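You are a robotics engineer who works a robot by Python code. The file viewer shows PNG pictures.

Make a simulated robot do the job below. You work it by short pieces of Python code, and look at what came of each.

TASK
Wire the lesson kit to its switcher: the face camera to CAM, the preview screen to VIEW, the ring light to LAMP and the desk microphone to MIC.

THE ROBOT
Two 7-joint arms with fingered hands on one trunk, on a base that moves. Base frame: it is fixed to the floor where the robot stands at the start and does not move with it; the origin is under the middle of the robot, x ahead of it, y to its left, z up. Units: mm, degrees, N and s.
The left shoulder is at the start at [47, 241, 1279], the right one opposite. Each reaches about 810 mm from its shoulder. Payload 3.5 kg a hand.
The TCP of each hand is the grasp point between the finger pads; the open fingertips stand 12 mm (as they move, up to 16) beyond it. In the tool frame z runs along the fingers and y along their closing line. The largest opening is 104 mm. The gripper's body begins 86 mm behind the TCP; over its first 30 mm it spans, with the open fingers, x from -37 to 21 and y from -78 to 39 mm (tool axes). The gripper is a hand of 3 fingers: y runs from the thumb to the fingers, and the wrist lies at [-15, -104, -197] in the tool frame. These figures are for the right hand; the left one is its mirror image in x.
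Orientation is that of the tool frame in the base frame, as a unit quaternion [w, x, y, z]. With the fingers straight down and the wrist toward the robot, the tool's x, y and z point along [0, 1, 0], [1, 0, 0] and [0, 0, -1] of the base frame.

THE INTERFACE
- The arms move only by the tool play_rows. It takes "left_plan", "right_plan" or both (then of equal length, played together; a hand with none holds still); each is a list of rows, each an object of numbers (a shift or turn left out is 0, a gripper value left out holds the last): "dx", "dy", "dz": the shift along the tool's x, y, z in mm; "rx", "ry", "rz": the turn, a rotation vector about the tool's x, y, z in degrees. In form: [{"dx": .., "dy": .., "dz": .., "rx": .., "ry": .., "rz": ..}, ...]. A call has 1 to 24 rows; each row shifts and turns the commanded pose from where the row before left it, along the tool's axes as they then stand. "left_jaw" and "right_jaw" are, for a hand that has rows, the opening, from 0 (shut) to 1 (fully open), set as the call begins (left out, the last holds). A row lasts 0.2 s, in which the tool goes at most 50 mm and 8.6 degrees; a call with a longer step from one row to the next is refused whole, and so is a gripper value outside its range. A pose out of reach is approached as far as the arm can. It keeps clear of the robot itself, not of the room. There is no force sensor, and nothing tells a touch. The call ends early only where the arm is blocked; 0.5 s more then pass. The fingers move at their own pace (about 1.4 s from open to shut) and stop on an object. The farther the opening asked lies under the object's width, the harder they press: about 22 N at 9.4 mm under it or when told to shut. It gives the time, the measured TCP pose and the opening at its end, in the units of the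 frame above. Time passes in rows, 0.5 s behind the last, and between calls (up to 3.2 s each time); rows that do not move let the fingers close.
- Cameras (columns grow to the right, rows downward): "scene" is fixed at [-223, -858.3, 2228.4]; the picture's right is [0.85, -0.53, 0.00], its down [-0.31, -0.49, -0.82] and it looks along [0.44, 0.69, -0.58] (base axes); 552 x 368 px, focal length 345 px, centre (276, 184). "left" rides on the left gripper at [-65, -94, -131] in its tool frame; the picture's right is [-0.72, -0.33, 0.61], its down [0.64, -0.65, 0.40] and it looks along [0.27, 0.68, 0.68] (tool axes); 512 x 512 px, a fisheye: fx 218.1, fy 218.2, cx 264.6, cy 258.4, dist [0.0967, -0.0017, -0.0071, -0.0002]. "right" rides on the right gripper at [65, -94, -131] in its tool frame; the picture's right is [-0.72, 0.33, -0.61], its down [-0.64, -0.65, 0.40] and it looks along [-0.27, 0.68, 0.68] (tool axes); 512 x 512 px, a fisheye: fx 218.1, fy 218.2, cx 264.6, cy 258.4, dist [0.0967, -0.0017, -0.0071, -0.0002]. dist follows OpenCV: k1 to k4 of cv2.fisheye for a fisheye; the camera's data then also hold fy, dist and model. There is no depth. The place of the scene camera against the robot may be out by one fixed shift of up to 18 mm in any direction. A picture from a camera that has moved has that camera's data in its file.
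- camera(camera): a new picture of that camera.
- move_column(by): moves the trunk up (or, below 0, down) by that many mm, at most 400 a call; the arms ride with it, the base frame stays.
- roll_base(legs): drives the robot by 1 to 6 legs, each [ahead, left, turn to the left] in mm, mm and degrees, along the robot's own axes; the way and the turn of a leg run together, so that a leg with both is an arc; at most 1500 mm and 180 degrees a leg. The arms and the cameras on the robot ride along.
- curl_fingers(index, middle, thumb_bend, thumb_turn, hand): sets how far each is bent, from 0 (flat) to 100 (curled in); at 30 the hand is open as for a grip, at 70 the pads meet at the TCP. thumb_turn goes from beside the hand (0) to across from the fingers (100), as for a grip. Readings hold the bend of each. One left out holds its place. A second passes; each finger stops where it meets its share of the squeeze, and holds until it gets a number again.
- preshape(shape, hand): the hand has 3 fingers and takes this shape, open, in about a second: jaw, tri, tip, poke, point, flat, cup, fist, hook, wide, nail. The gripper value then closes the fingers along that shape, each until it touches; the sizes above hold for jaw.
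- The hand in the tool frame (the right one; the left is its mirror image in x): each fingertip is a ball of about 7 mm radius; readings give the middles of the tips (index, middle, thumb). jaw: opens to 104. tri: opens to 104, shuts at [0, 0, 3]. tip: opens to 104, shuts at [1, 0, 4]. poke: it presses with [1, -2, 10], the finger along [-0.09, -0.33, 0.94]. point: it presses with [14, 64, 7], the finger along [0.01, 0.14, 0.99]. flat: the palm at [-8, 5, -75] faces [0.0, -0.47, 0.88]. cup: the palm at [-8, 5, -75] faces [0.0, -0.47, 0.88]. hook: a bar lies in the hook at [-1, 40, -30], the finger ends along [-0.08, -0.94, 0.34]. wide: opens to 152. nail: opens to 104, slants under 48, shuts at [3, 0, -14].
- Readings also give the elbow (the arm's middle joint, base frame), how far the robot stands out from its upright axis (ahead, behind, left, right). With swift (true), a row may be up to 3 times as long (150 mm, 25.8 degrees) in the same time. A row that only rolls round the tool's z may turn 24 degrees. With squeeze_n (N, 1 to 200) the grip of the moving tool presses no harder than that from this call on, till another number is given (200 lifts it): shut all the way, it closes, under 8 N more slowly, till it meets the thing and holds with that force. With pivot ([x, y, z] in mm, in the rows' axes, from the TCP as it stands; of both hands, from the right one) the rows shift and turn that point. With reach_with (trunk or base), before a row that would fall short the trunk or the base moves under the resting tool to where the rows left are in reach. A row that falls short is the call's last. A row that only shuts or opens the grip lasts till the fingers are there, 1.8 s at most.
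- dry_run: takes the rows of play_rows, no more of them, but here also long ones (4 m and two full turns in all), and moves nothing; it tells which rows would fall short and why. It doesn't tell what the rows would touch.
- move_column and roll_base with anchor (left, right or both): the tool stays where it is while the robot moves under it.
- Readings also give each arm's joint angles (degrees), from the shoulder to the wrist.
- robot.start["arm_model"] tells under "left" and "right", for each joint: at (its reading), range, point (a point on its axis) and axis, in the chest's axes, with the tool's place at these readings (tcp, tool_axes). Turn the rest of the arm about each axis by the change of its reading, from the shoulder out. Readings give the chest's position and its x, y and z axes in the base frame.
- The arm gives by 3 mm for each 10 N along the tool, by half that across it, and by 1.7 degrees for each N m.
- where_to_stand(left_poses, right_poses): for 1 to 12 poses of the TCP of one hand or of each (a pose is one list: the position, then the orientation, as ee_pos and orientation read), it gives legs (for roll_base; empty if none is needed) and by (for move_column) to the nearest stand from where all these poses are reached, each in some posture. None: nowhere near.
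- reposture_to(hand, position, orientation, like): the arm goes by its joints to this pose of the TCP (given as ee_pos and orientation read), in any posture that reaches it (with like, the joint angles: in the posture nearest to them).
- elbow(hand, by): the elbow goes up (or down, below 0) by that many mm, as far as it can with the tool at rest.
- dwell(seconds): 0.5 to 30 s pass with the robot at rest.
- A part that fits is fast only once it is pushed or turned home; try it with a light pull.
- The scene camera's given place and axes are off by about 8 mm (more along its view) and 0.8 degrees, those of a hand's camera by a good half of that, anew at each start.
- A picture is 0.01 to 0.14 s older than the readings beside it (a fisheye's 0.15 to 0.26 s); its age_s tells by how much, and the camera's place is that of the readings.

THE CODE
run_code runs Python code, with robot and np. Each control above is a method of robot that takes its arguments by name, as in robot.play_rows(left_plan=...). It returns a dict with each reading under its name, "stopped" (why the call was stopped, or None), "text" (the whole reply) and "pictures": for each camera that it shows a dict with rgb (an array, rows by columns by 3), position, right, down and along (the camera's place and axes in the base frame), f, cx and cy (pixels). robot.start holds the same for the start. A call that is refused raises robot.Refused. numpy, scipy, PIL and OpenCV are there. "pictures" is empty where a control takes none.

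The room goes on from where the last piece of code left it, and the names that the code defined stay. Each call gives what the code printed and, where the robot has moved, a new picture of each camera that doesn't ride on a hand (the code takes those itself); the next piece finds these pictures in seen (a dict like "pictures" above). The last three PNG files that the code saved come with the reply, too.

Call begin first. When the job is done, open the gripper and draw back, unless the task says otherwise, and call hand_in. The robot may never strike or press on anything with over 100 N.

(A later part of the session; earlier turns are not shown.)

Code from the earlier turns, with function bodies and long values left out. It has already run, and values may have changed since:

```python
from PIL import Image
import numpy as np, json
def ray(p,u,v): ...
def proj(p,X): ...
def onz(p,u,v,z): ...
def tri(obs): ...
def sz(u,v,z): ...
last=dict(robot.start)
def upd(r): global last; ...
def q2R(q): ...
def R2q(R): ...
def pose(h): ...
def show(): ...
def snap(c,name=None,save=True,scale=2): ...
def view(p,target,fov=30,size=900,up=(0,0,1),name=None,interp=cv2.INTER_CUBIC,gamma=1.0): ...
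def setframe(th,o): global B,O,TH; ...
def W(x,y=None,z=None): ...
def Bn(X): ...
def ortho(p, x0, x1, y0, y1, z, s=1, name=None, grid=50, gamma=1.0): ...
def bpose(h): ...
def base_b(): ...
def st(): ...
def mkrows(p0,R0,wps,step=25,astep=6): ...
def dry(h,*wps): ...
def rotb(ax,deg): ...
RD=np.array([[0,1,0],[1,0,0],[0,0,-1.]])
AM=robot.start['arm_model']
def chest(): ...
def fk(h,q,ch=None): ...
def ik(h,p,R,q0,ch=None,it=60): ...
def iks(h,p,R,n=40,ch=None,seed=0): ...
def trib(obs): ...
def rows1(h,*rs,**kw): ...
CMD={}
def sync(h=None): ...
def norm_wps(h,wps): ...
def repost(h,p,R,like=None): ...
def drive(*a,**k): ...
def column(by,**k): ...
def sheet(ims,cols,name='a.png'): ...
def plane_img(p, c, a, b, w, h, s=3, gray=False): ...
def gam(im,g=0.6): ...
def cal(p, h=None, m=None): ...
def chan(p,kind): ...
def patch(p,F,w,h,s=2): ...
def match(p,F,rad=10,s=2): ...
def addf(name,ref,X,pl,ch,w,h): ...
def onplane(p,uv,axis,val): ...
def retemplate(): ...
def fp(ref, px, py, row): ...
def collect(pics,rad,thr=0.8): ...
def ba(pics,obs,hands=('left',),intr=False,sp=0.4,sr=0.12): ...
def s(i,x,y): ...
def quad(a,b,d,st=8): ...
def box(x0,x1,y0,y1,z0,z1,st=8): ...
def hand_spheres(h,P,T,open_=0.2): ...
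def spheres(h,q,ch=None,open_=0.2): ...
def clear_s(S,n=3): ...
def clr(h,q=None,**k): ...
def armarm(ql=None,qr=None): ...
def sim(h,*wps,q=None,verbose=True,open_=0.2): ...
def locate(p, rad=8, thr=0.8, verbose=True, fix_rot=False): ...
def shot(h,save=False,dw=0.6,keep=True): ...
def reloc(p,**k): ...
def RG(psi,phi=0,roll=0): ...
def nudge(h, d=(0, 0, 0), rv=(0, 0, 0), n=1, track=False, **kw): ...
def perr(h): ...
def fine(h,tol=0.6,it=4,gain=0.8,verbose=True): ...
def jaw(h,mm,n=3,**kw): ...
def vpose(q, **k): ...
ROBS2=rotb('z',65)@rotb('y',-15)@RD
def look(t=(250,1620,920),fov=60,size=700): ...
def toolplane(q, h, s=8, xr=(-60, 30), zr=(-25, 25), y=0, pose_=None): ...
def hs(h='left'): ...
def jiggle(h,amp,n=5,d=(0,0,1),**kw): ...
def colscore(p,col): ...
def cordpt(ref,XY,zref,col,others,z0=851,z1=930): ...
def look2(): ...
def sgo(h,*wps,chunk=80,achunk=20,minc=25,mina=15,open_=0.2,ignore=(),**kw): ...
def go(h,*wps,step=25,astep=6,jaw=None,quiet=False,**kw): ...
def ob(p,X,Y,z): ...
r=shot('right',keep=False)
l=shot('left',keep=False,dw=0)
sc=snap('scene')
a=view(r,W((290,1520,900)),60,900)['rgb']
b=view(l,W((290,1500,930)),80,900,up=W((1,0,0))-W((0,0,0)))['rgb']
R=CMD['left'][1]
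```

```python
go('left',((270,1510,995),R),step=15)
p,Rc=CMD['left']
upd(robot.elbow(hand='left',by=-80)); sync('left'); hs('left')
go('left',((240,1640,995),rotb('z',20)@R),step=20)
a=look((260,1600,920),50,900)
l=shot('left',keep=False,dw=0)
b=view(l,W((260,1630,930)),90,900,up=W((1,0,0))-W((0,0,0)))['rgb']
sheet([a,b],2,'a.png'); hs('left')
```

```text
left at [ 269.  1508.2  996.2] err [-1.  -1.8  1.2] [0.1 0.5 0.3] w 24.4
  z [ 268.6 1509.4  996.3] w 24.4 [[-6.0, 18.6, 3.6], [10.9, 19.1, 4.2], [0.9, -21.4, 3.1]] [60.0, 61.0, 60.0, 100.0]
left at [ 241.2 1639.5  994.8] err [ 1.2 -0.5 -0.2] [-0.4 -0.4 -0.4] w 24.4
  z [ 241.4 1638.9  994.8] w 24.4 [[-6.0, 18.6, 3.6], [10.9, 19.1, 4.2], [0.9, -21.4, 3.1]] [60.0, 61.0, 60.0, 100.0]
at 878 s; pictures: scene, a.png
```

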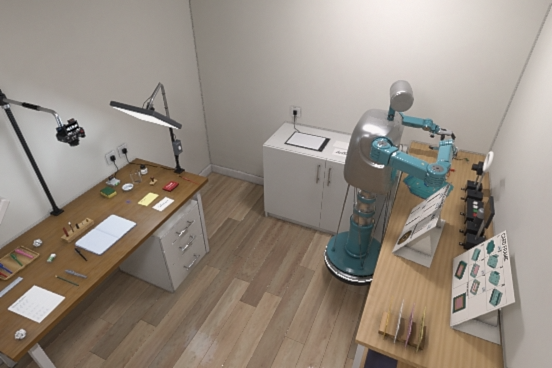

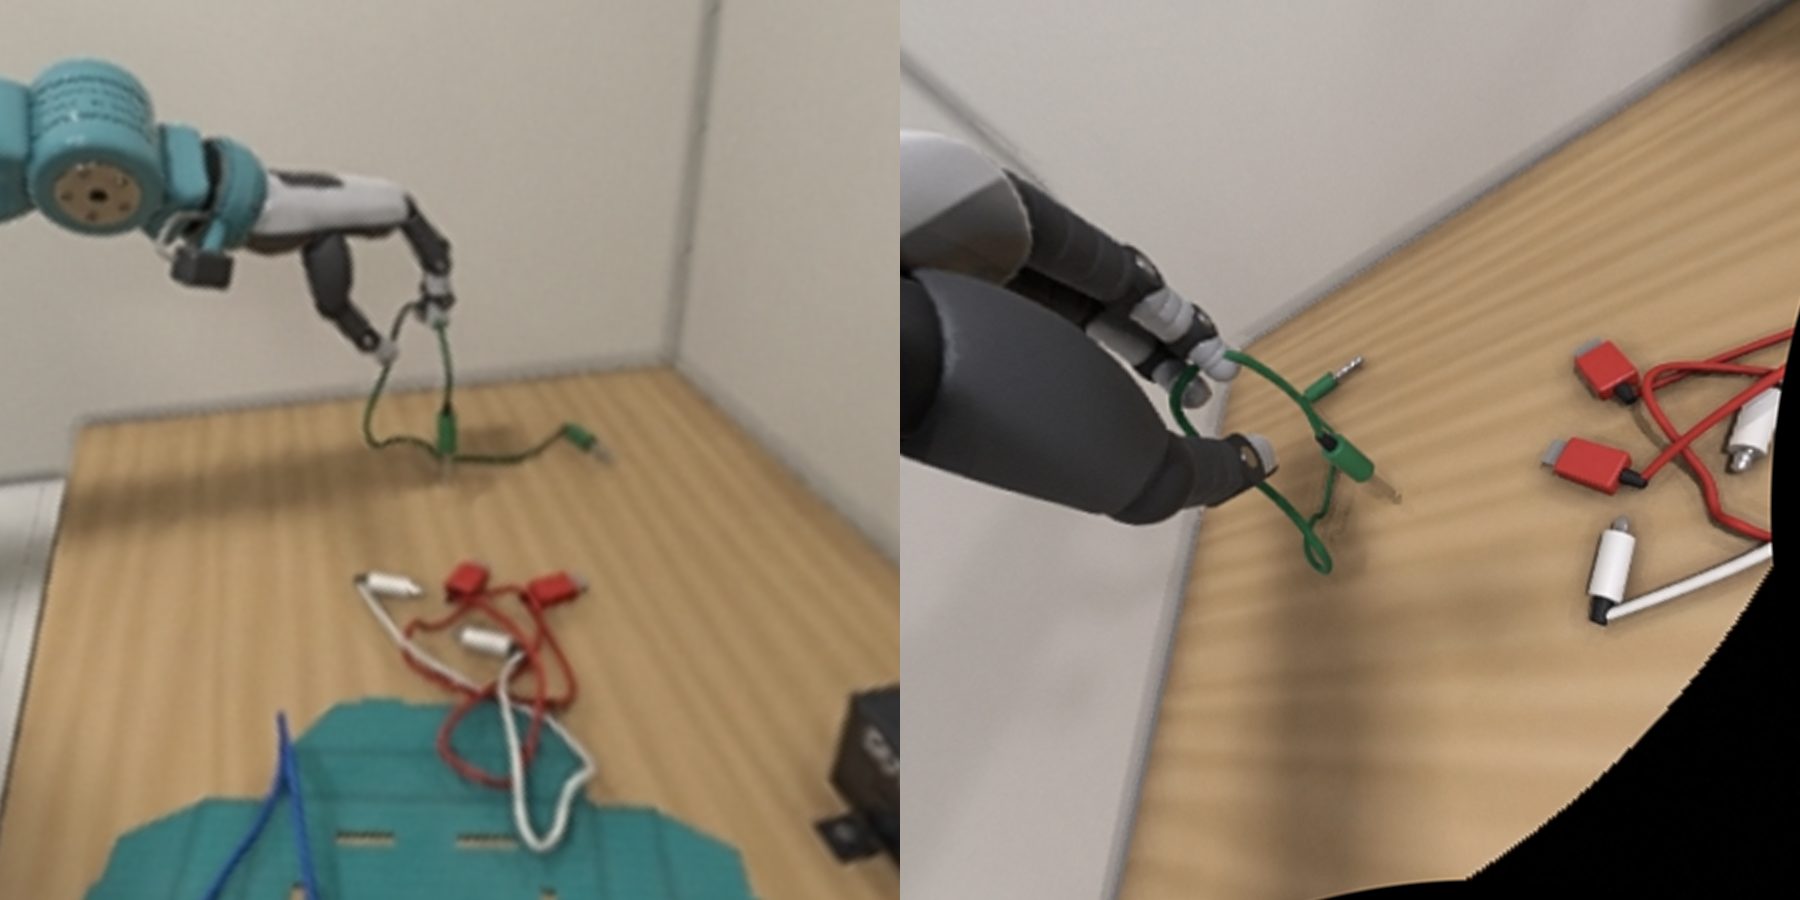

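```python
R2=rotb('z',20)@R
go('left',((240,1640,965),R2),((200,1655,895),R2),step=12)
r=upd(robot.curl_fingers(hand='left',index=30,middle=62,thumb_bend=25)); 
a=look((240,1640,890),40,600)
l=shot('left',keep=False,dw=0); b=view(l,W((220,1650,880)),80,600,up=W((1,0,0))-W((0,0,0)))['rgb']
r=upd(robot.curl_fingers(hand='left',index=55,middle=25,thumb_bend=25)); 
c=look((240,1640,890),40,600)
l=shot('left',keep=False,dw=0); d=view(l,W((220,1650,880)),80,600,up=W((1,0,0))-W((0,0,0)))['rgb']
sheet([a,b,c,d],2,'a.png'); hs('left')
```

```text
left at [ 201.4 1655.5  894.9] err [ 1.4  0.5 -0.1] [-0.4 -0.4 -0.5] w 24.4
  z [ 201.4 1655.6  894.9] w 80.7 [[-5.5, 32.7, 4.5], [11.0, 61.0, 5.5], [6.4, -62.9, 0.1]] [50.0, 29.0, 33.0, 100.0]
at 887 s; pictures: scene, a.png
```

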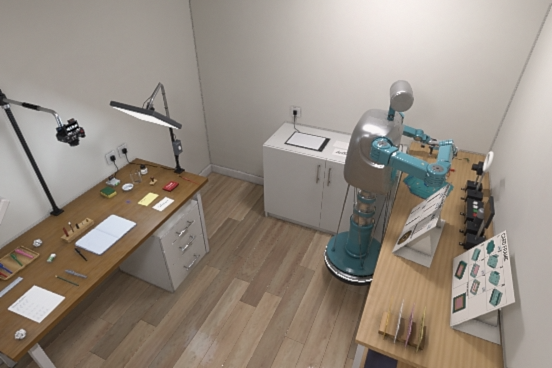

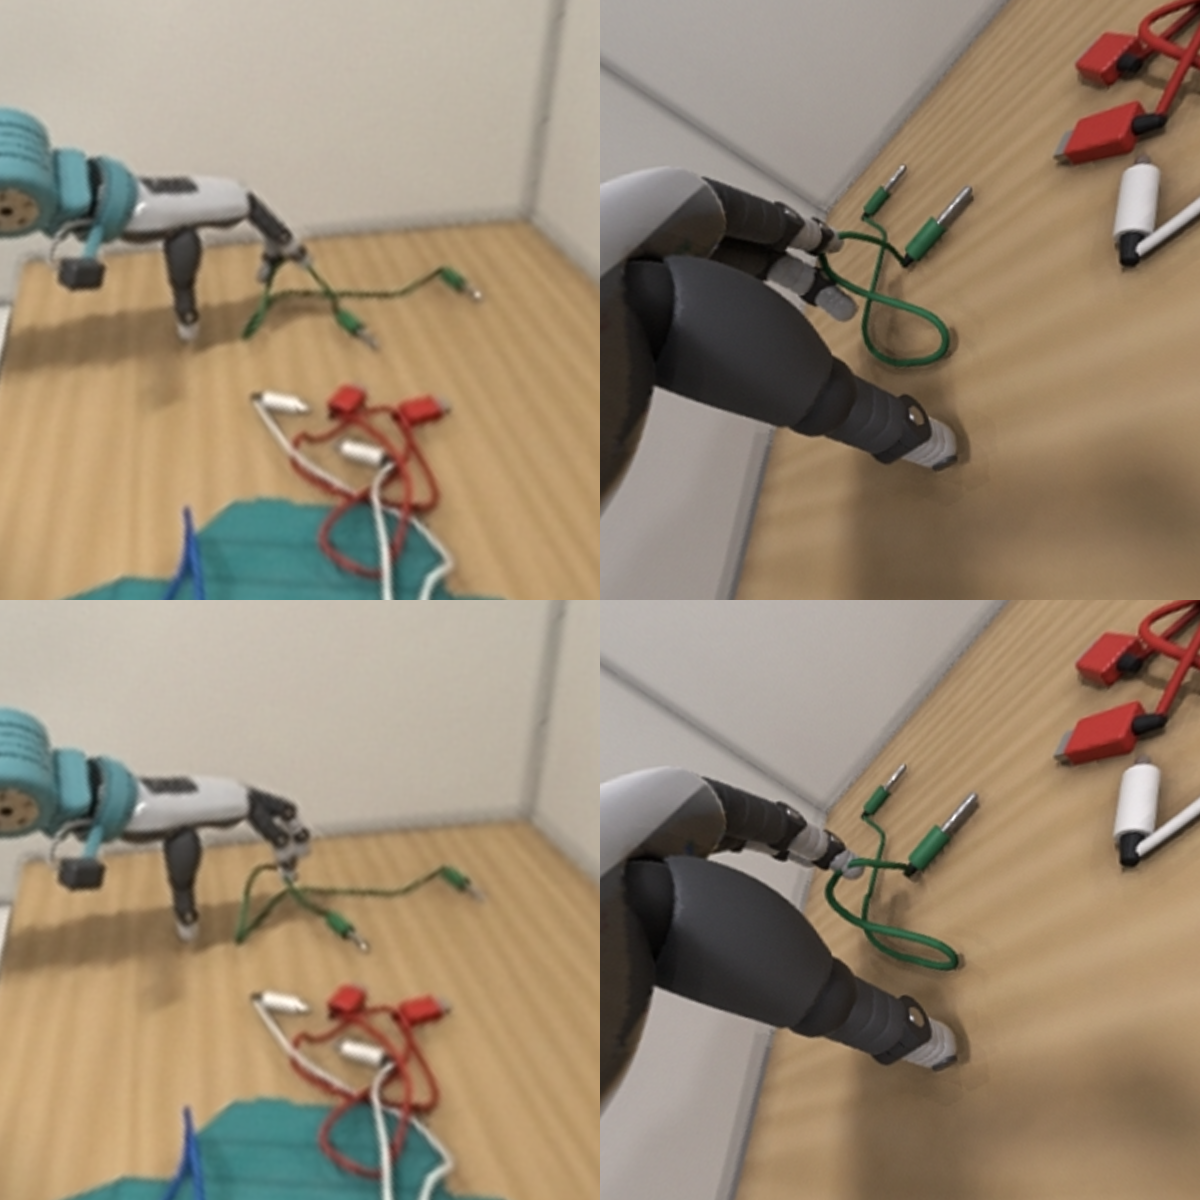

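```python
r=upd(robot.curl_fingers(hand='left',index=25,middle=25,thumb_bend=25)); 
go('left',((200,1655,960),R2),step=15)
a=look((240,1640,890),40,800)
l=shot('left',keep=False,dw=0); b=view(l,W((220,1650,880)),80,800,up=W((1,0,0))-W((0,0,0)))['rgb']
sheet([a,b],2,'a.png'); hs('left')
```

```text
left at [ 203.5 1657.4  960.2] err [3.5 2.4 0.2] [-0.3 -0.4 -0.4] w 114.3
  z [ 203.6 1657.5  960. ] w 110.8 [[-7.0, 62.0, 1.1], [11.1, 68.5, 3.6], [6.4, -62.9, 0.1]] [29.0, 25.0, 23.0, 100.0]
at 892 s; pictures: scene, a.png
```

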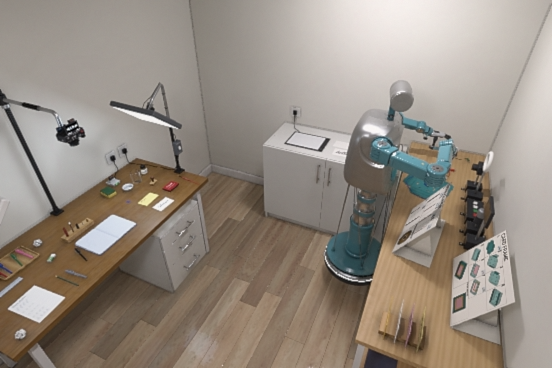

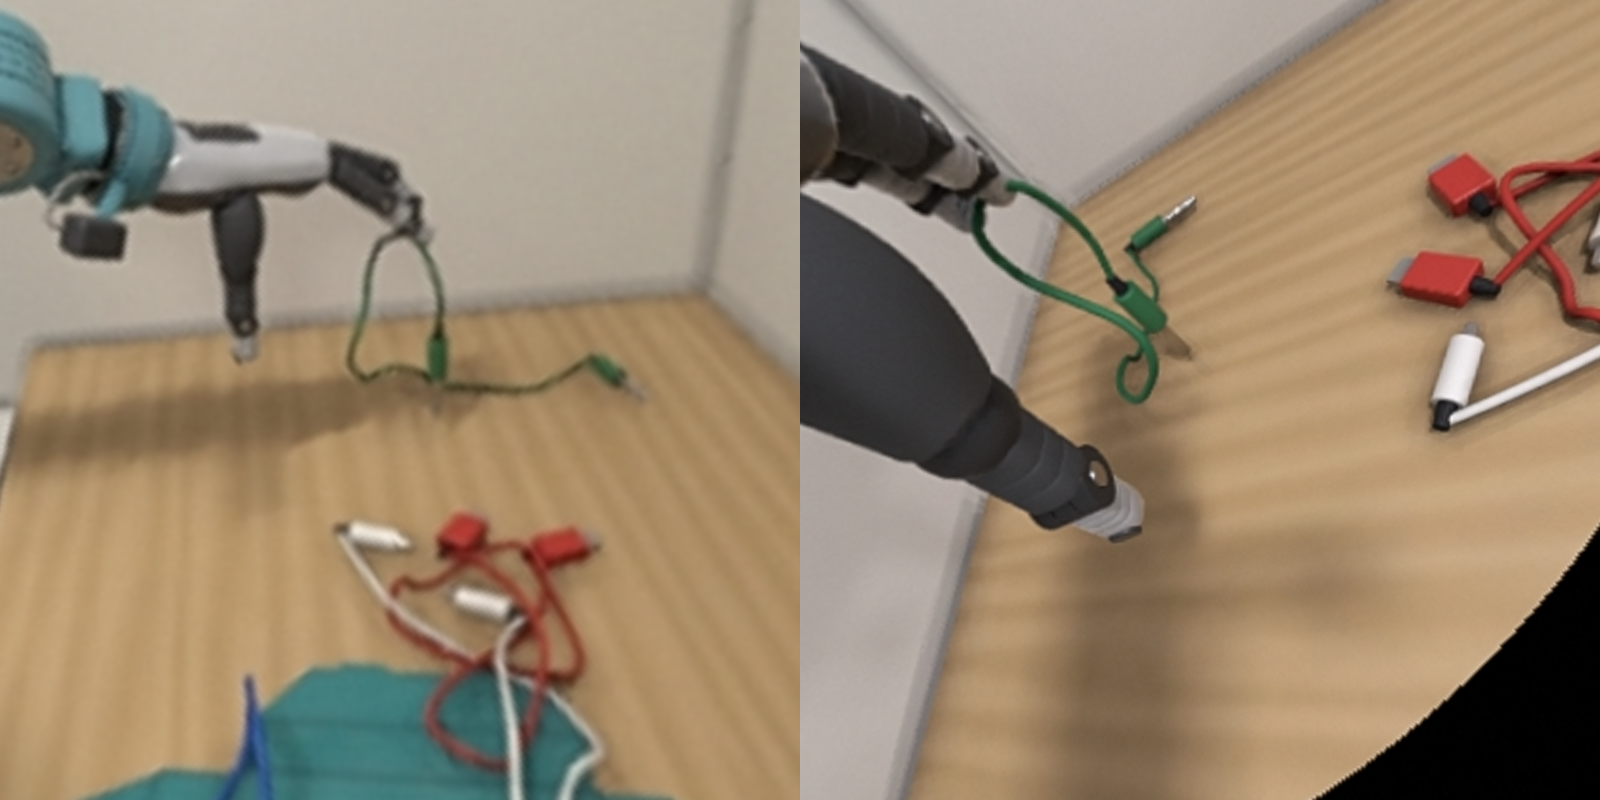

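```python
go('left',((200,1655,890),R2),step=15)
r=upd(robot.curl_fingers(hand='left',index=62,middle=5,thumb_bend=20)); upd(robot.dwell(seconds=0.6))
a=look((240,1640,890),40,600)
l=shot('left',keep=False,dw=0); b=view(l,W((220,1650,880)),80,600,up=W((1,0,0))-W((0,0,0)))['rgb']
go('left',((200,1630,915),R2),((200,1625,960),R2),step=10)
c=look((240,1640,890),40,600)
l=shot('left',keep=False,dw=0); d=view(l,W((220,1650,880)),80,600,up=W((1,0,0))-W((0,0,0)))['rgb']
sheet([a,b,c,d],2,'a.png'); hs('left')
```

```text
left at [ 203.8 1656.   889.8] err [ 3.8  1.  -0.2] [-0.3 -0.5 -0.5] w 113.2
left at [ 202.2 1625.6  958.8] err [ 2.2  0.6 -1.2] [-0.4 -0.5 -0.4] w 89.6
  z [ 202.1 1625.5  958.9] w 89.6 [[-6.4, 35.6, 7.3], [10.2, 99.9, -13.6], [7.1, -65.9, -2.4]] [43.0, 5.0, 19.0, 100.0]
at 900 s; pictures: scene, a.png
```

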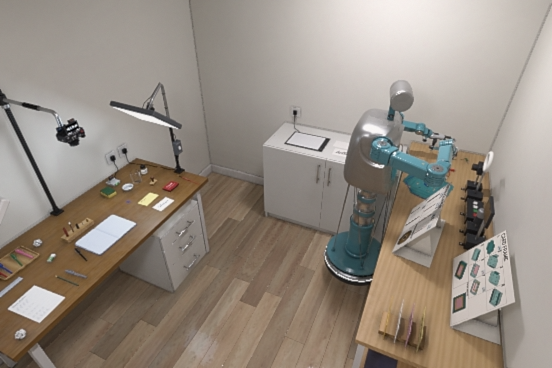

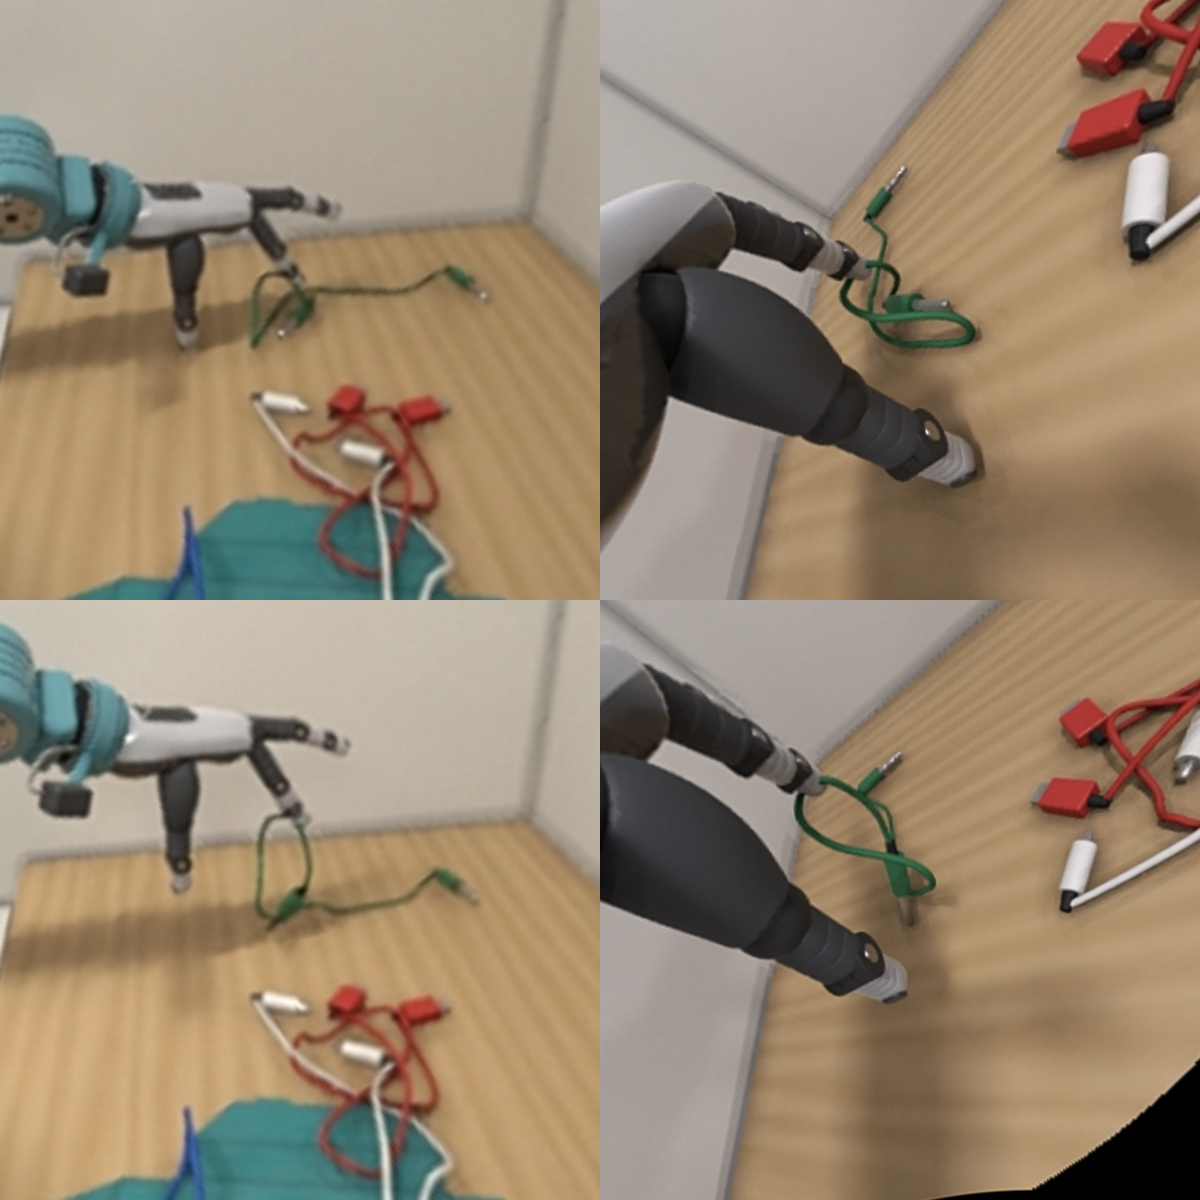

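```python
def tippos(h,i=0):
    p,R=bpose(h); k=[x for x in last if x.startswith(h) and 'tip' in x]; 
    return p+R@np.array(last[k[0]][i]) if k else None
print([x for x in last if x.startswith('left')])
t=tippos('left'); print(t)
r=shot('right',keep=False); l=shot('left',keep=False,dw=0)
a=view(r,W(t),12,600)['rgb']; b=view(l,W(t),25,600,up=W((0,0,1))-W((0,0,0)))['rgb']
upd(robot.curl_fingers(hand='left',index=0,middle=5,thumb_bend=20)); upd(robot.dwell(seconds=0.6))
t=tippos('left'); print(t)
r=shot('right',keep=False); l=shot('left',keep=False,dw=0)
c=view(r,W(t),20,600)['rgb']; d=view(l,W(t),50,600,up=W((0,0,1))-W((0,0,0)))['rgb']
sheet([a,b,c,d],2,'a.png'); hs('left')
```

```text
['left_ee_pos', 'left_orientation', 'left_width', 'left_shape', 'left_bend', 'left_fingertips', 'left_joint angles', 'left_elbow', "left joints allow a turn about the tool's z of", 'left hand out of reach, approached as far as the arm can']
[ 237.5 1631.4  967.6]
[ 239.9 1632.9  969.4]
  z [ 202.1 1625.5  958.9] w 92.0 [[-5.8, 38.9, 6.9], [10.2, 99.9, -13.6], [7.1, -65.9, -2.4]] [41.0, 5.0, 18.0, 100.0]
at 904 s; pictures: scene, a.png
```

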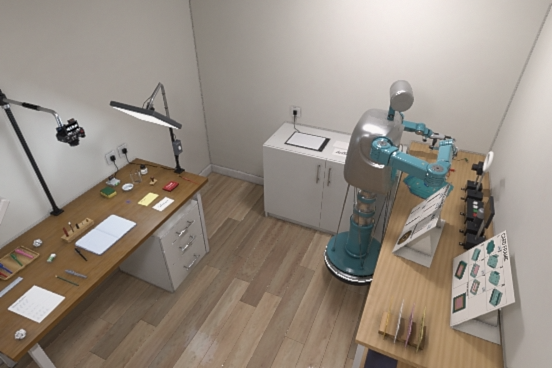

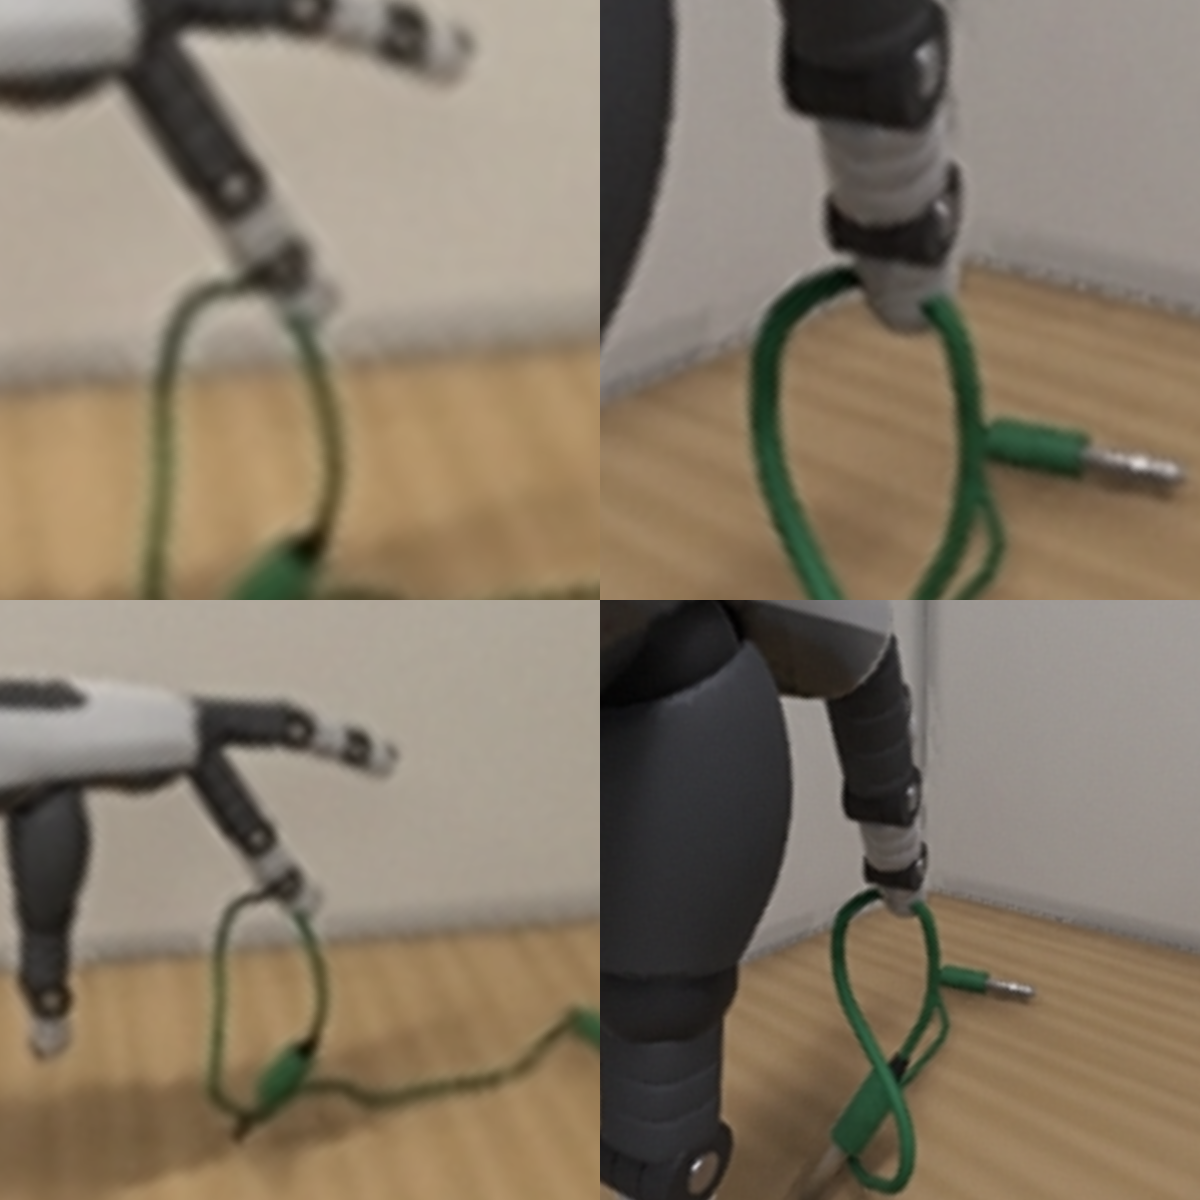

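```python
upd(robot.preshape(hand='left',shape='point')); upd(robot.dwell(seconds=0.8)); hs('left')
print(last['left_shape'])
r=shot('right',keep=False,dw=0); t=tippos('left')
a=view(r,W(t),30,700)['rgb']; l=shot('left',keep=False,dw=0); d=view(l,W(t),70,700,up=W((0,0,1))-W((0,0,0)))['rgb']
sheet([a,d],2,'a.png')
RP=rotb('y',-55)@RD
sim('left',((230,1660,1150),rotb('z',20)@rotb('y',-40)@RD),((230,1640,1320),rotb('z',10)@RP),((220,1400,1320),rotb('z',-20)@RP))
RH=np.array([[0,0,1],[1,0,0],[0,1,0]],float).T
for ang in (0,-20):
    print([ (round(o[0]),np.round(o[1]).astype(int).tolist()) for o in iks('right',(250,1370,1270),rotb('z',ang)@RH,n=10)[:3]])
```

```text
z [ 202.1 1625.5  958.9] w 0.0 [[-13.4, 59.1, 3.5], [10.3, -6.8, -58.2], [-17.7, 31.7, -26.8]] [29.0, 100.0, 99.0, 87.0]
point
[ 230. 1660. 1150.] ok q [-44, 57, 60, 116, 42, -32, 31] margin 22 clear (139, 'table', 'thumb2') arms (324, 'upper', 'cam')
[ 230. 1640. 1320.] ok q [-51, 63, 84, 114, 72, -28, 12] margin 15 clear (164, 'wall', 'finger') arms (327, 'upper', 'cam')
[ 220. 1400. 1320.] ok q [-50, 67, 82, 138, 81, -25, 16] margin 6 clear (191, 'wall', 'roll') arms (275, 'thumb2', 'knuckle')
[(2, [97, -10, -97, 87, -4, -45, -170])]
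[]
at 907 s; pictures: scene, a.png
```

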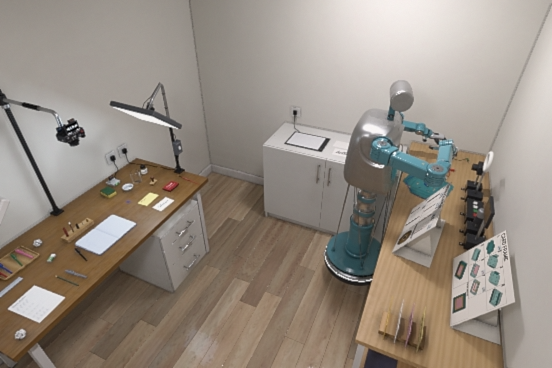

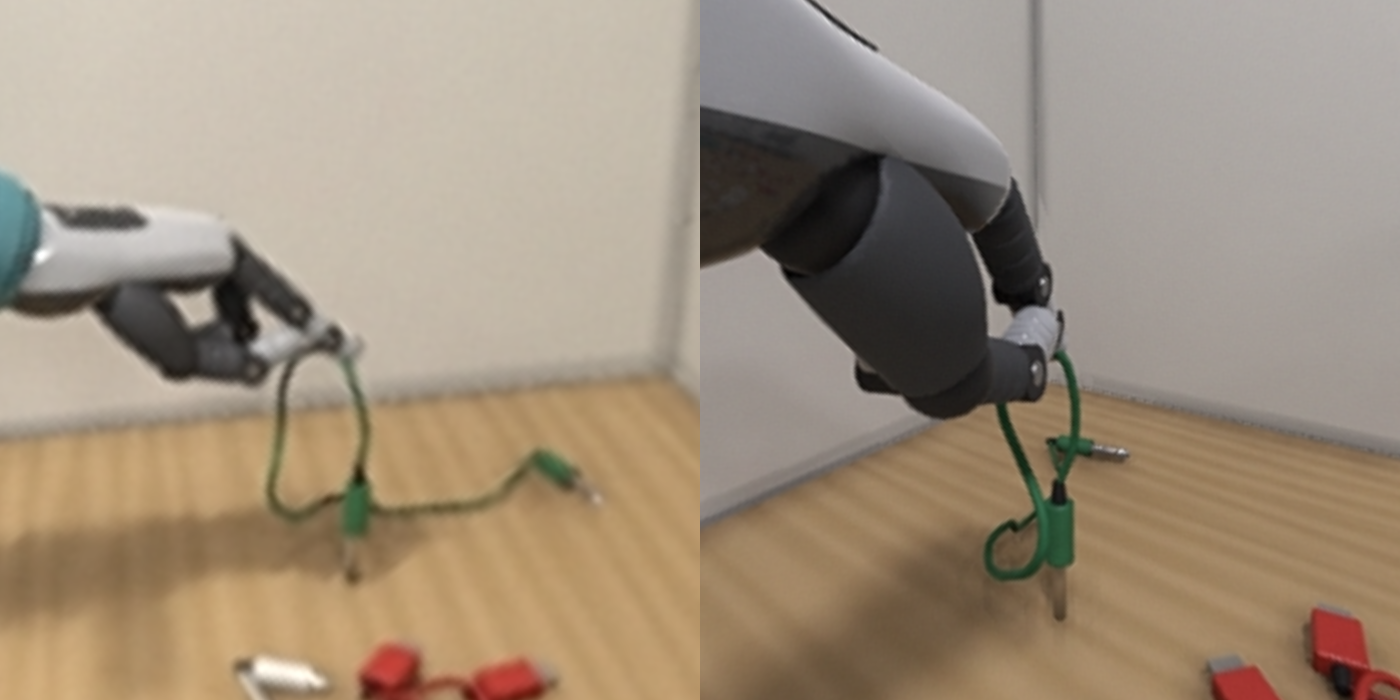

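```python
tipv=np.array([-13.4,59.1,3.5])
for T in [(280,1330,1340),(280,1250,1340)]:
  for yaw,pit in [(-20,-40),(-40,-40),(-30,-20),(-50,-55)]:
    Rl=rotb('z',yaw)@rotb('y',pit)@RD; p=np.array(T)-Rl@tipv
    q=sim('left',((230,1660,1150),rotb('z',20)@rotb('y',-40)@RD),((260,1640,1320),rotb('z',10)@rotb('y',-40)@RD),verbose=False)
    CM=CMD['left']; CMD['left']=(np.array((260,1640,1320.)),rotb('z',10)@rotb('y',-40)@RD)
    print(T,yaw,pit,end=' '); sim('left',(p,Rl),q=q); CMD['left']=CM
for P in [(280,1310,1265),(280,1230,1265)]:
  for ang in (0,-20,-40):
    print(P,ang,end=' ');sim('right',((230,1130,1250),ROBS2),(P,rotb('z',ang)@RH))
```

```text
(280, 1330, 1340) -20 -40 [ 239.9 1358.8 1304.7] ok q [-47, 82, 82, 137, 76, -43, 31] margin 7 clear (189, 'wall', 'upper') arms (231, 'finger', 'knuckle')
(280, 1330, 1340) -40 -40 [ 252.2 1370.8 1304.7] ok q [-45, 84, 75, 118, 123, -40, -22] margin 21 clear (185, 'wall', 'roll') arms (241, 'finger', 'knuckle')
(280, 1330, 1340) -30 -20 [ 237.6 1370.  1323.1] ok q [-46, 96, 89, 116, 105, -65, 8] margin 20 clear (189, 'wall', 'roll') arms (244, 'finger', 'knuckle')
(280, 1330, 1340) -50 -55 [ 266.6 1366.8 1293.6] ok q [-26, 83, 44, 111, 162, -36, -68] margin 2 clear (182, 'wall', 'wrist') arms (238, 'finger', 'knuckle')
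(280, 1250, 1340) -20 -40 [ 239.9 1278.8 1304.7] FAIL q [-48, 95, 82, 142, 57, -50, 59] margin 2 clear (189, 'wall', 'upper') arms (179, 'thumb2', 'knuckle')
(280, 1250, 1340) -40 -40 [ 252.2 1290.8 1304.7] ok q [-49, 92, 77, 129, 101, -31, 5] margin 15 clear (188, 'wall', 'roll') arms (179, 'finger', 'knuckle')
(280, 1250, 1340) -30 -20 [ 237.6 1290.  1323.1] ok q [-46, 105, 90, 124, 97, -62, 26] margin 20 clear (189, 'wall', 'upper') arms (186, 'finger', 'knuckle')
(280, 1250, 1340) -50 -55 [ 266.6 1286.8 1293.6] FAIL q [-42, 91, 55, 123, 162, -18, -72] margin 2 clear (185, 'wall', 'roll') arms (170, 'finger', 'knuckle')
(280, 1310, 1265) 0 [ 230. 1130. 1250.] ok q [104, 23, -75, 108, 83, -57, 27] margin 36 clear (130, 'card', 'upper') arms (325, 'upper', 'cam')
[ 280. 1310. 1265.] ok q [54, -11, -54, 94, 9, -42, 117] margin 12 clear (50, 'card', 'upper') arms (303, 'upper', 'fore')
(280, 1310, 1265) -20 [ 230. 1130. 1250.] ok q [104, 23, -75, 108, 83, -57, 27] margin 36 clear (130, 'card', 'upper') arms (325, 'upper', 'cam')
[ 280. 1310. 1265.] ok q [51, -18, -60, 96, -23, -60, 135] margin 5 clear (50, 'card', 'upper') arms (225, 'upper', 'wrist')
(280, 1310, 1265) -40 [ 230. 1130. 1250.] ok q [104, 23, -75, 108, 83, -57, 27] margin 36 clear (130, 'card', 'upper') arms (325, 'upper', 'cam')
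[ 280. 1310. 1265.] FAIL q [71, -21, -79, 85, -24, -90, 163] margin 2 clear (52, 'card', 'upper') arms (175, 'upper', 'fore')
(280, 1230, 1265) 0 [ 230. 1130. 1250.] ok q [104, 23, -75, 108, 83, -57, 27] margin 36 clear (130, 'card', 'upper') arms (325, 'upper', 'cam')
[ 280. 1230. 1265.] ok q [53, 4, -52, 109, 17, -44, 117] margin 27 clear (46, 'card', 'upper') arms (344, 'upper', 'cam')
(280, 1230, 1265) -20 [ 230. 1130. 1250.] ok q [104, 23, -75, 108, 83, -57, 27] margin 36 clear (130, 'card', 'upper') arms (325, 'upper', 'cam')
[ 280. 1230. 1265.] ok q [49, -5, -57, 112, -15, -64, 131] margin 18 clear (45, 'card', 'upper') arms (275, 'upper', 'wrist')
(280, 1230, 1265) -40 [ 230. 1130. 1250.] ok q [104, 23, -75, 108, 83, -57, 27] margin 36 clear (130, 'card', 'upper') arms (325, 'upper', 'cam')
[ 280. 1230. 1265.] ok q [53, -14, -67, 105, -36, -86, 143] margin 9 clear (47, 'card', 'upper') arms (201, 'upper', 'fore')
at 907 s; pictures: none, as the robot has not moved
```

```python
sgo('left',((230,1660,1150),rotb('z',20)@rotb('y',-40)@RD),((260,1660,1330),rotb('z',10)@rotb('y',-40)@RD),step=20,chunk=120)
r=shot('right',keep=False); a=view(r,W((300,1660,1080)),75,800)['rgb']
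Image.fromarray(a).save('a.png')
```

```text
left at [ 259.2 1661.5 1330.7] err [-0.8  1.5  0.7] w 96.2 q [-42, 77, 83, 99, 80, -49, 5] min clear (150, 'wall', 'roll')
at 914 s; pictures: scene, a.png
```

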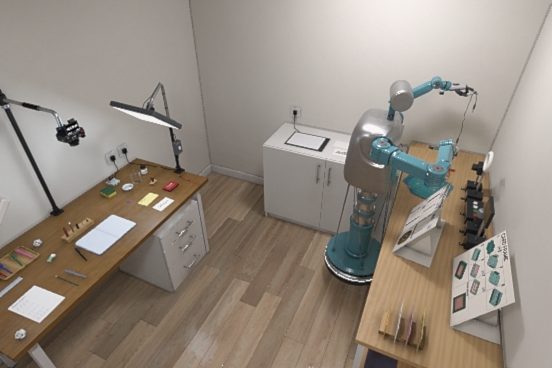

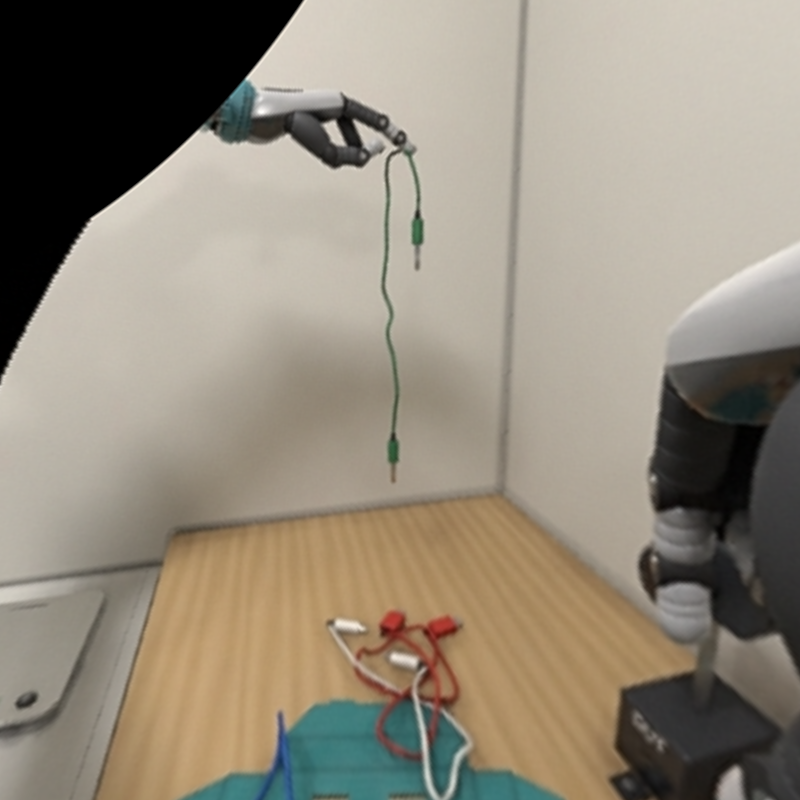

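```python
Rl=rotb('z',-50)@rotb('y',-30)@RD; T=np.array((260,1290,1360.)); pl=T-Rl@tipv
sim('left',((250,1500,1330),rotb('z',-20)@rotb('y',-35)@RD),(pl,Rl))
RH1=rotb('z',10)@RH
sim('right',((230,1080,1250),ROBS2),((270,1130,1280),RH1),((270,1280,1270),RH1))
```

```text
[ 250. 1500. 1330.] ok q [-40, 81, 82, 108, 106, -56, -9] margin 26 clear (165, 'wall', 'roll') arms (322, 'upper', 'cam')
[ 236.2 1339.2 1333.5] ok q [-42, 95, 79, 111, 129, -55, -22] margin 24 clear (189, 'wall', 'upper') arms (228, 'finger', 'knuckle')
[ 230. 1080. 1250.] ok q [104, 32, -74, 113, 88, -57, 23] margin 31 clear (127, 'card', 'upper') arms (331, 'upper', 'cam')
[ 270. 1130. 1280.] ok q [63, 30, -56, 116, 48, -28, 111] margin 28 clear (62, 'card', 'upper') arms (379, 'upper', 'cam')
[ 270. 1280. 1270.] ok q [62, 1, -58, 97, 29, -33, 114] margin 24 clear (46, 'card', 'upper') arms (330, 'upper', 'thumb')
at 914 s; pictures: none, as the robot has not moved
```

```python
upd(robot.preshape(hand='right',shape='jaw'))
sgo('right',((230,1080,1250),ROBS2),((270,1130,1290),RH1))
sgo('left',((250,1500,1340),rotb('z',-20)@rotb('y',-35)@RD),(pl,Rl),step=12,astep=3,chunk=200,achunk=40)
upd(robot.dwell(seconds=4))
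r=shot('right',keep=False); l=shot('left',keep=False,dw=0)
a=view(r,W(T+(0,0,-80)),70,800); b=view(l,W(T+(0,0,-80)),70,800)
sheet([a['rgb'],b['rgb']],2,'a.png')
```

```text
right at [ 269.9 1131.4 1290.2] err [-0.1  1.4  0.2] w 99.4 q [62, 28, -54, 115, 51, -29, 107] min clear (65, 'card', 'upper')
left at [ 233.9 1339.5 1333.3] err [-2.4  0.4 -0.2] w 96.2 q [-36, 95, 72, 111, 130, -55, -23] min clear (188, 'wall', 'upper')
at 935 s; pictures: scene, a.png
```

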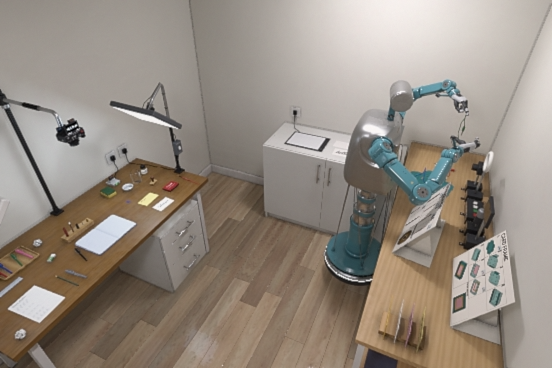

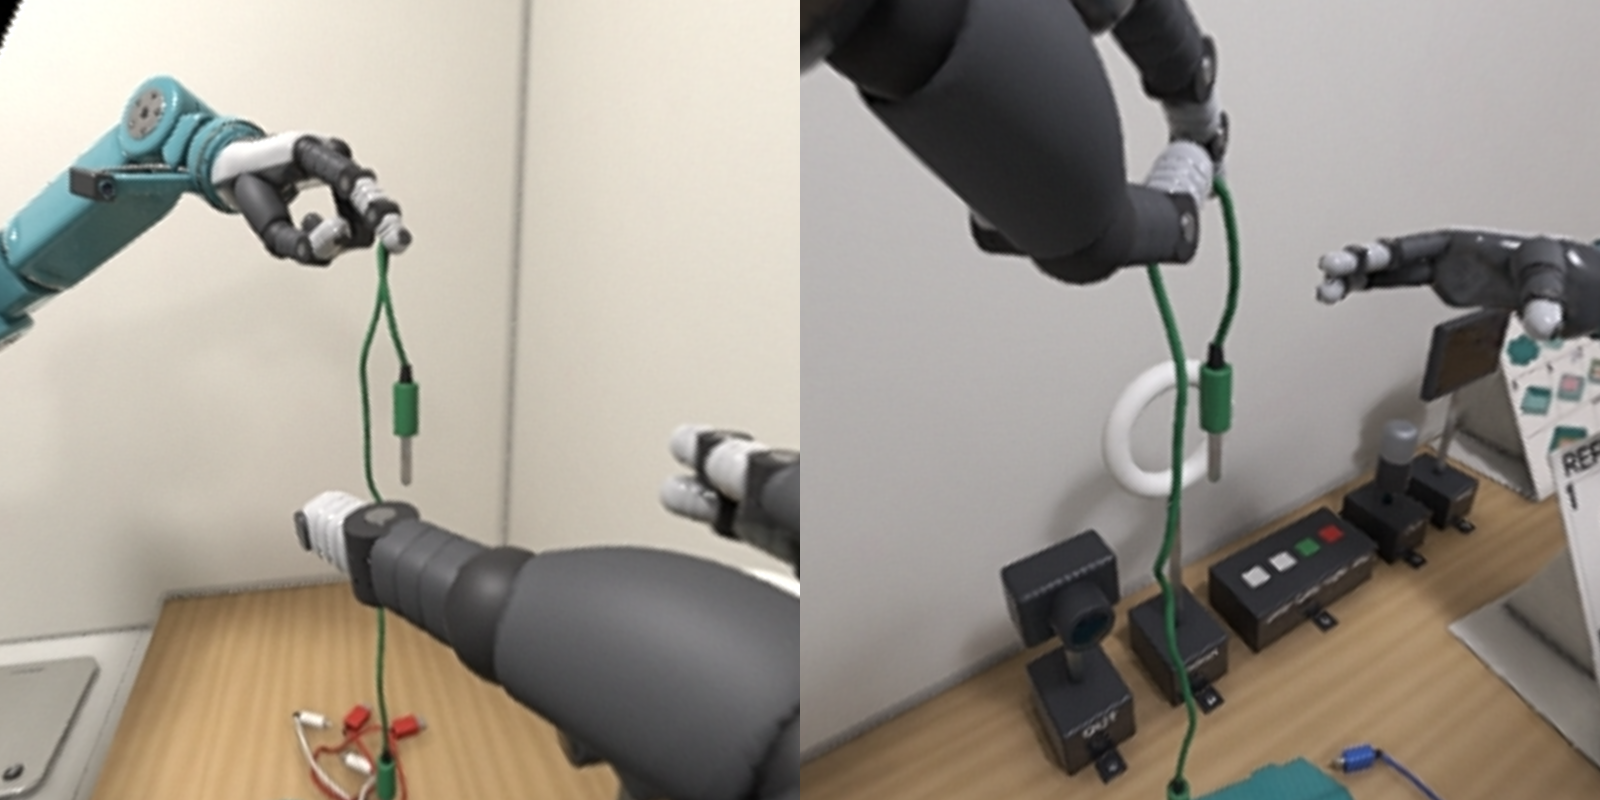

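```python
pc=trib([(a,406,409),(b,416,398)]); print(pc)
print(trib([(a,406,484),(b,415,481)]), trib([(a,405,367),(b,416,346)]), trib([(a,366,380),(b,381,385)]), trib([(a,387,780),(b,380,800)]))
```

```text
(array([ 261.5, 1280.6, 1277.2]), [0.1, 0.1])
(array([ 261.4, 1280.8, 1234.2]), [0.3, 0.3]) (array([ 261.3, 1280.9, 1300.5]), [0.8, 0.8]) (array([ 246.1, 1306.1, 1292.8]), [4.8, 4.8]) (array([ 254.1, 1309.9, 1007.8]), [0.7, 0.7])
at 935 s; pictures: none, as the robot has not moved
```

```python
P=np.array([261.5,1280.6,1277.2]); tc=P+RH1@np.array([2,0,1.])
jaw('right',45,3,squeeze_n=15)
sgo('right',(tc-RH1[:,2]*50,RH1),mina=5)
go('right',(tc,RH1),step=8); fine('right')
print(armarm())
r=shot('right',keep=False); l=shot('left',keep=False,dw=0)
a=view(r,W(P),40,800); b=view(l,W(P),40,800)
sheet([a['rgb'],b['rgb']],2,'a.png')
```

```text
right at [ 270.5 1232.  1280.3] err [ 0.5 -0.4  1.1] w 44.3 q [62, 9, -55, 104, 36, -35, 110] min clear (45, 'card', 'upper')
right at [ 262.3 1278.8 1279. ] err [ 1.  -2.8 -0.2] [ 0.1 -0.   0.2] w 44.3
fine right [ 264.1 1282.1 1278.8] res [ 2.7  0.5 -0.4] [-0.1  0.1 -0.2] its 3
(97, 'finger', 'finger')
at 945 s; pictures: scene, a.png
```

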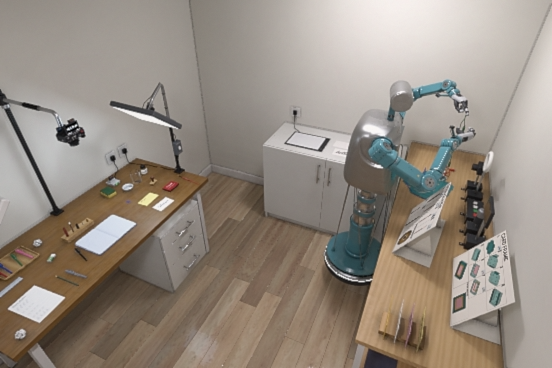

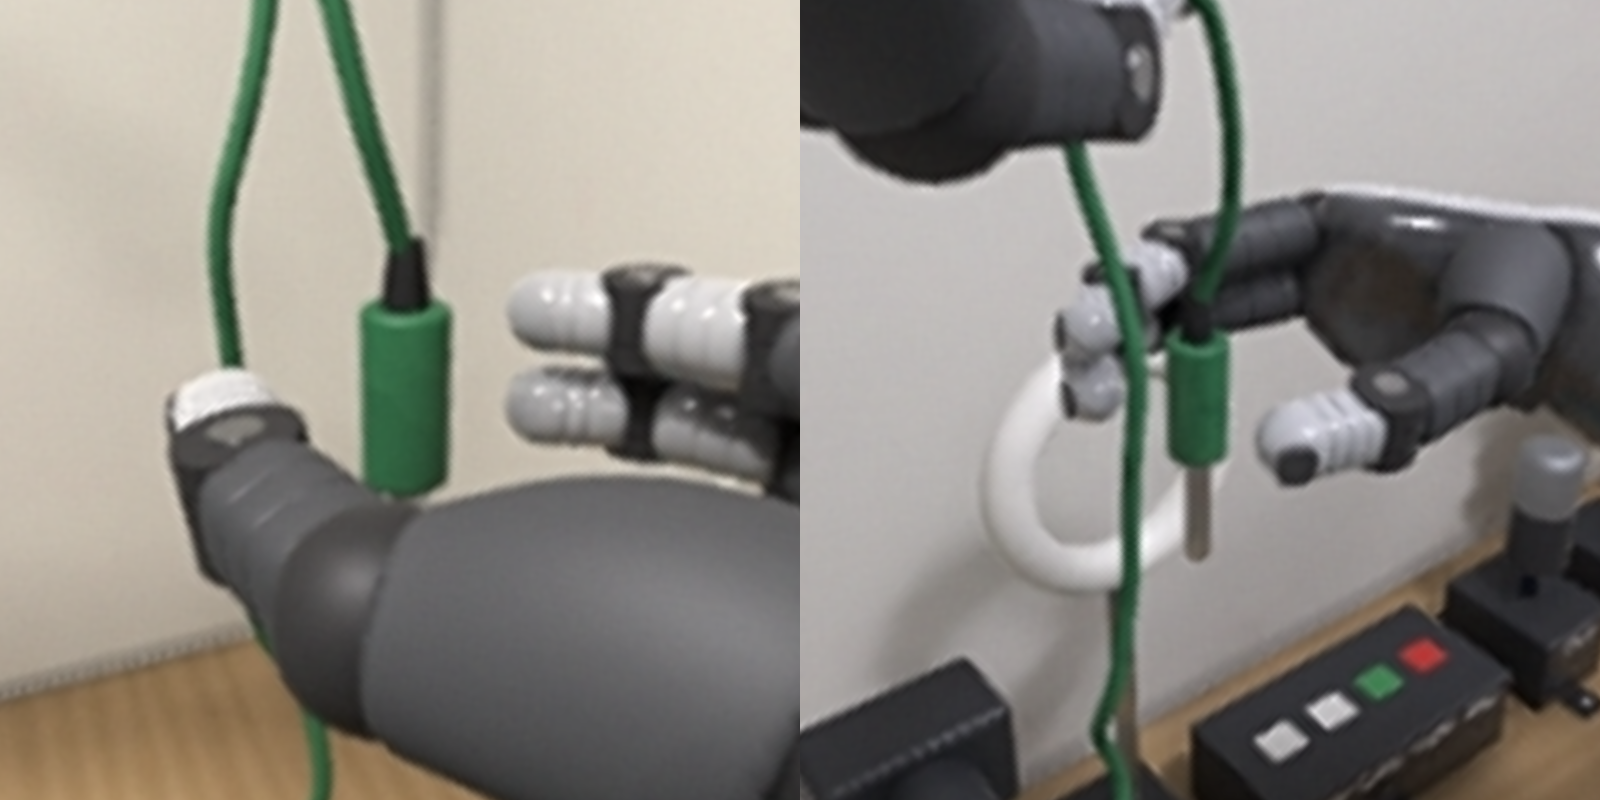

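```python
jaw('right',0,8,squeeze_n=15); hs('right')
ims=[]
def both(P,fov=50,size=450):
    r=shot('right',keep=False,dw=0.5); l=shot('left',keep=False,dw=0)
    return [view(r,W(P),fov,size)['rgb'],view(l,W(P),fov,size)['rgb']]
Pm=P+(0,0,40)
ims+=both(Pm)
d=np.array([-0.15,0.25,0.95]); 
for k in range(3):
    nudge('left',d*7,n=2,track=True); ims+=both(Pm); print(bpose('left')[0]-CMD['left'][0],bpose('right')[0]-CMD['right'][0],last['right_width'],last['left_bend'])
sheet(ims,4,'a.png')
```

```text
z [ 263.9 1282.2 1279.2] w 6.8 [[5.7, 10.0, 3.8], [-11.4, 10.2, 2.5], [0.1, -10.2, 3.3]] [68.0, 68.0, 68.0, 100.0]
[-2.5  2.4  0.4] [ 2.7  0.6 -0.1] 0.0 [29.0, 100.0, 99.0, 87.0]
[-0.6  2.5  0.1] [ 2.6  0.7 -0.1] 0.0 [29.0, 100.0, 99.0, 87.0]
[-3.7  2.6 -1. ] [ 2.7  0.6 -0.1] 0.0 [29.0, 100.0, 99.0, 87.0]
at 953 s; pictures: scene, a.png
```

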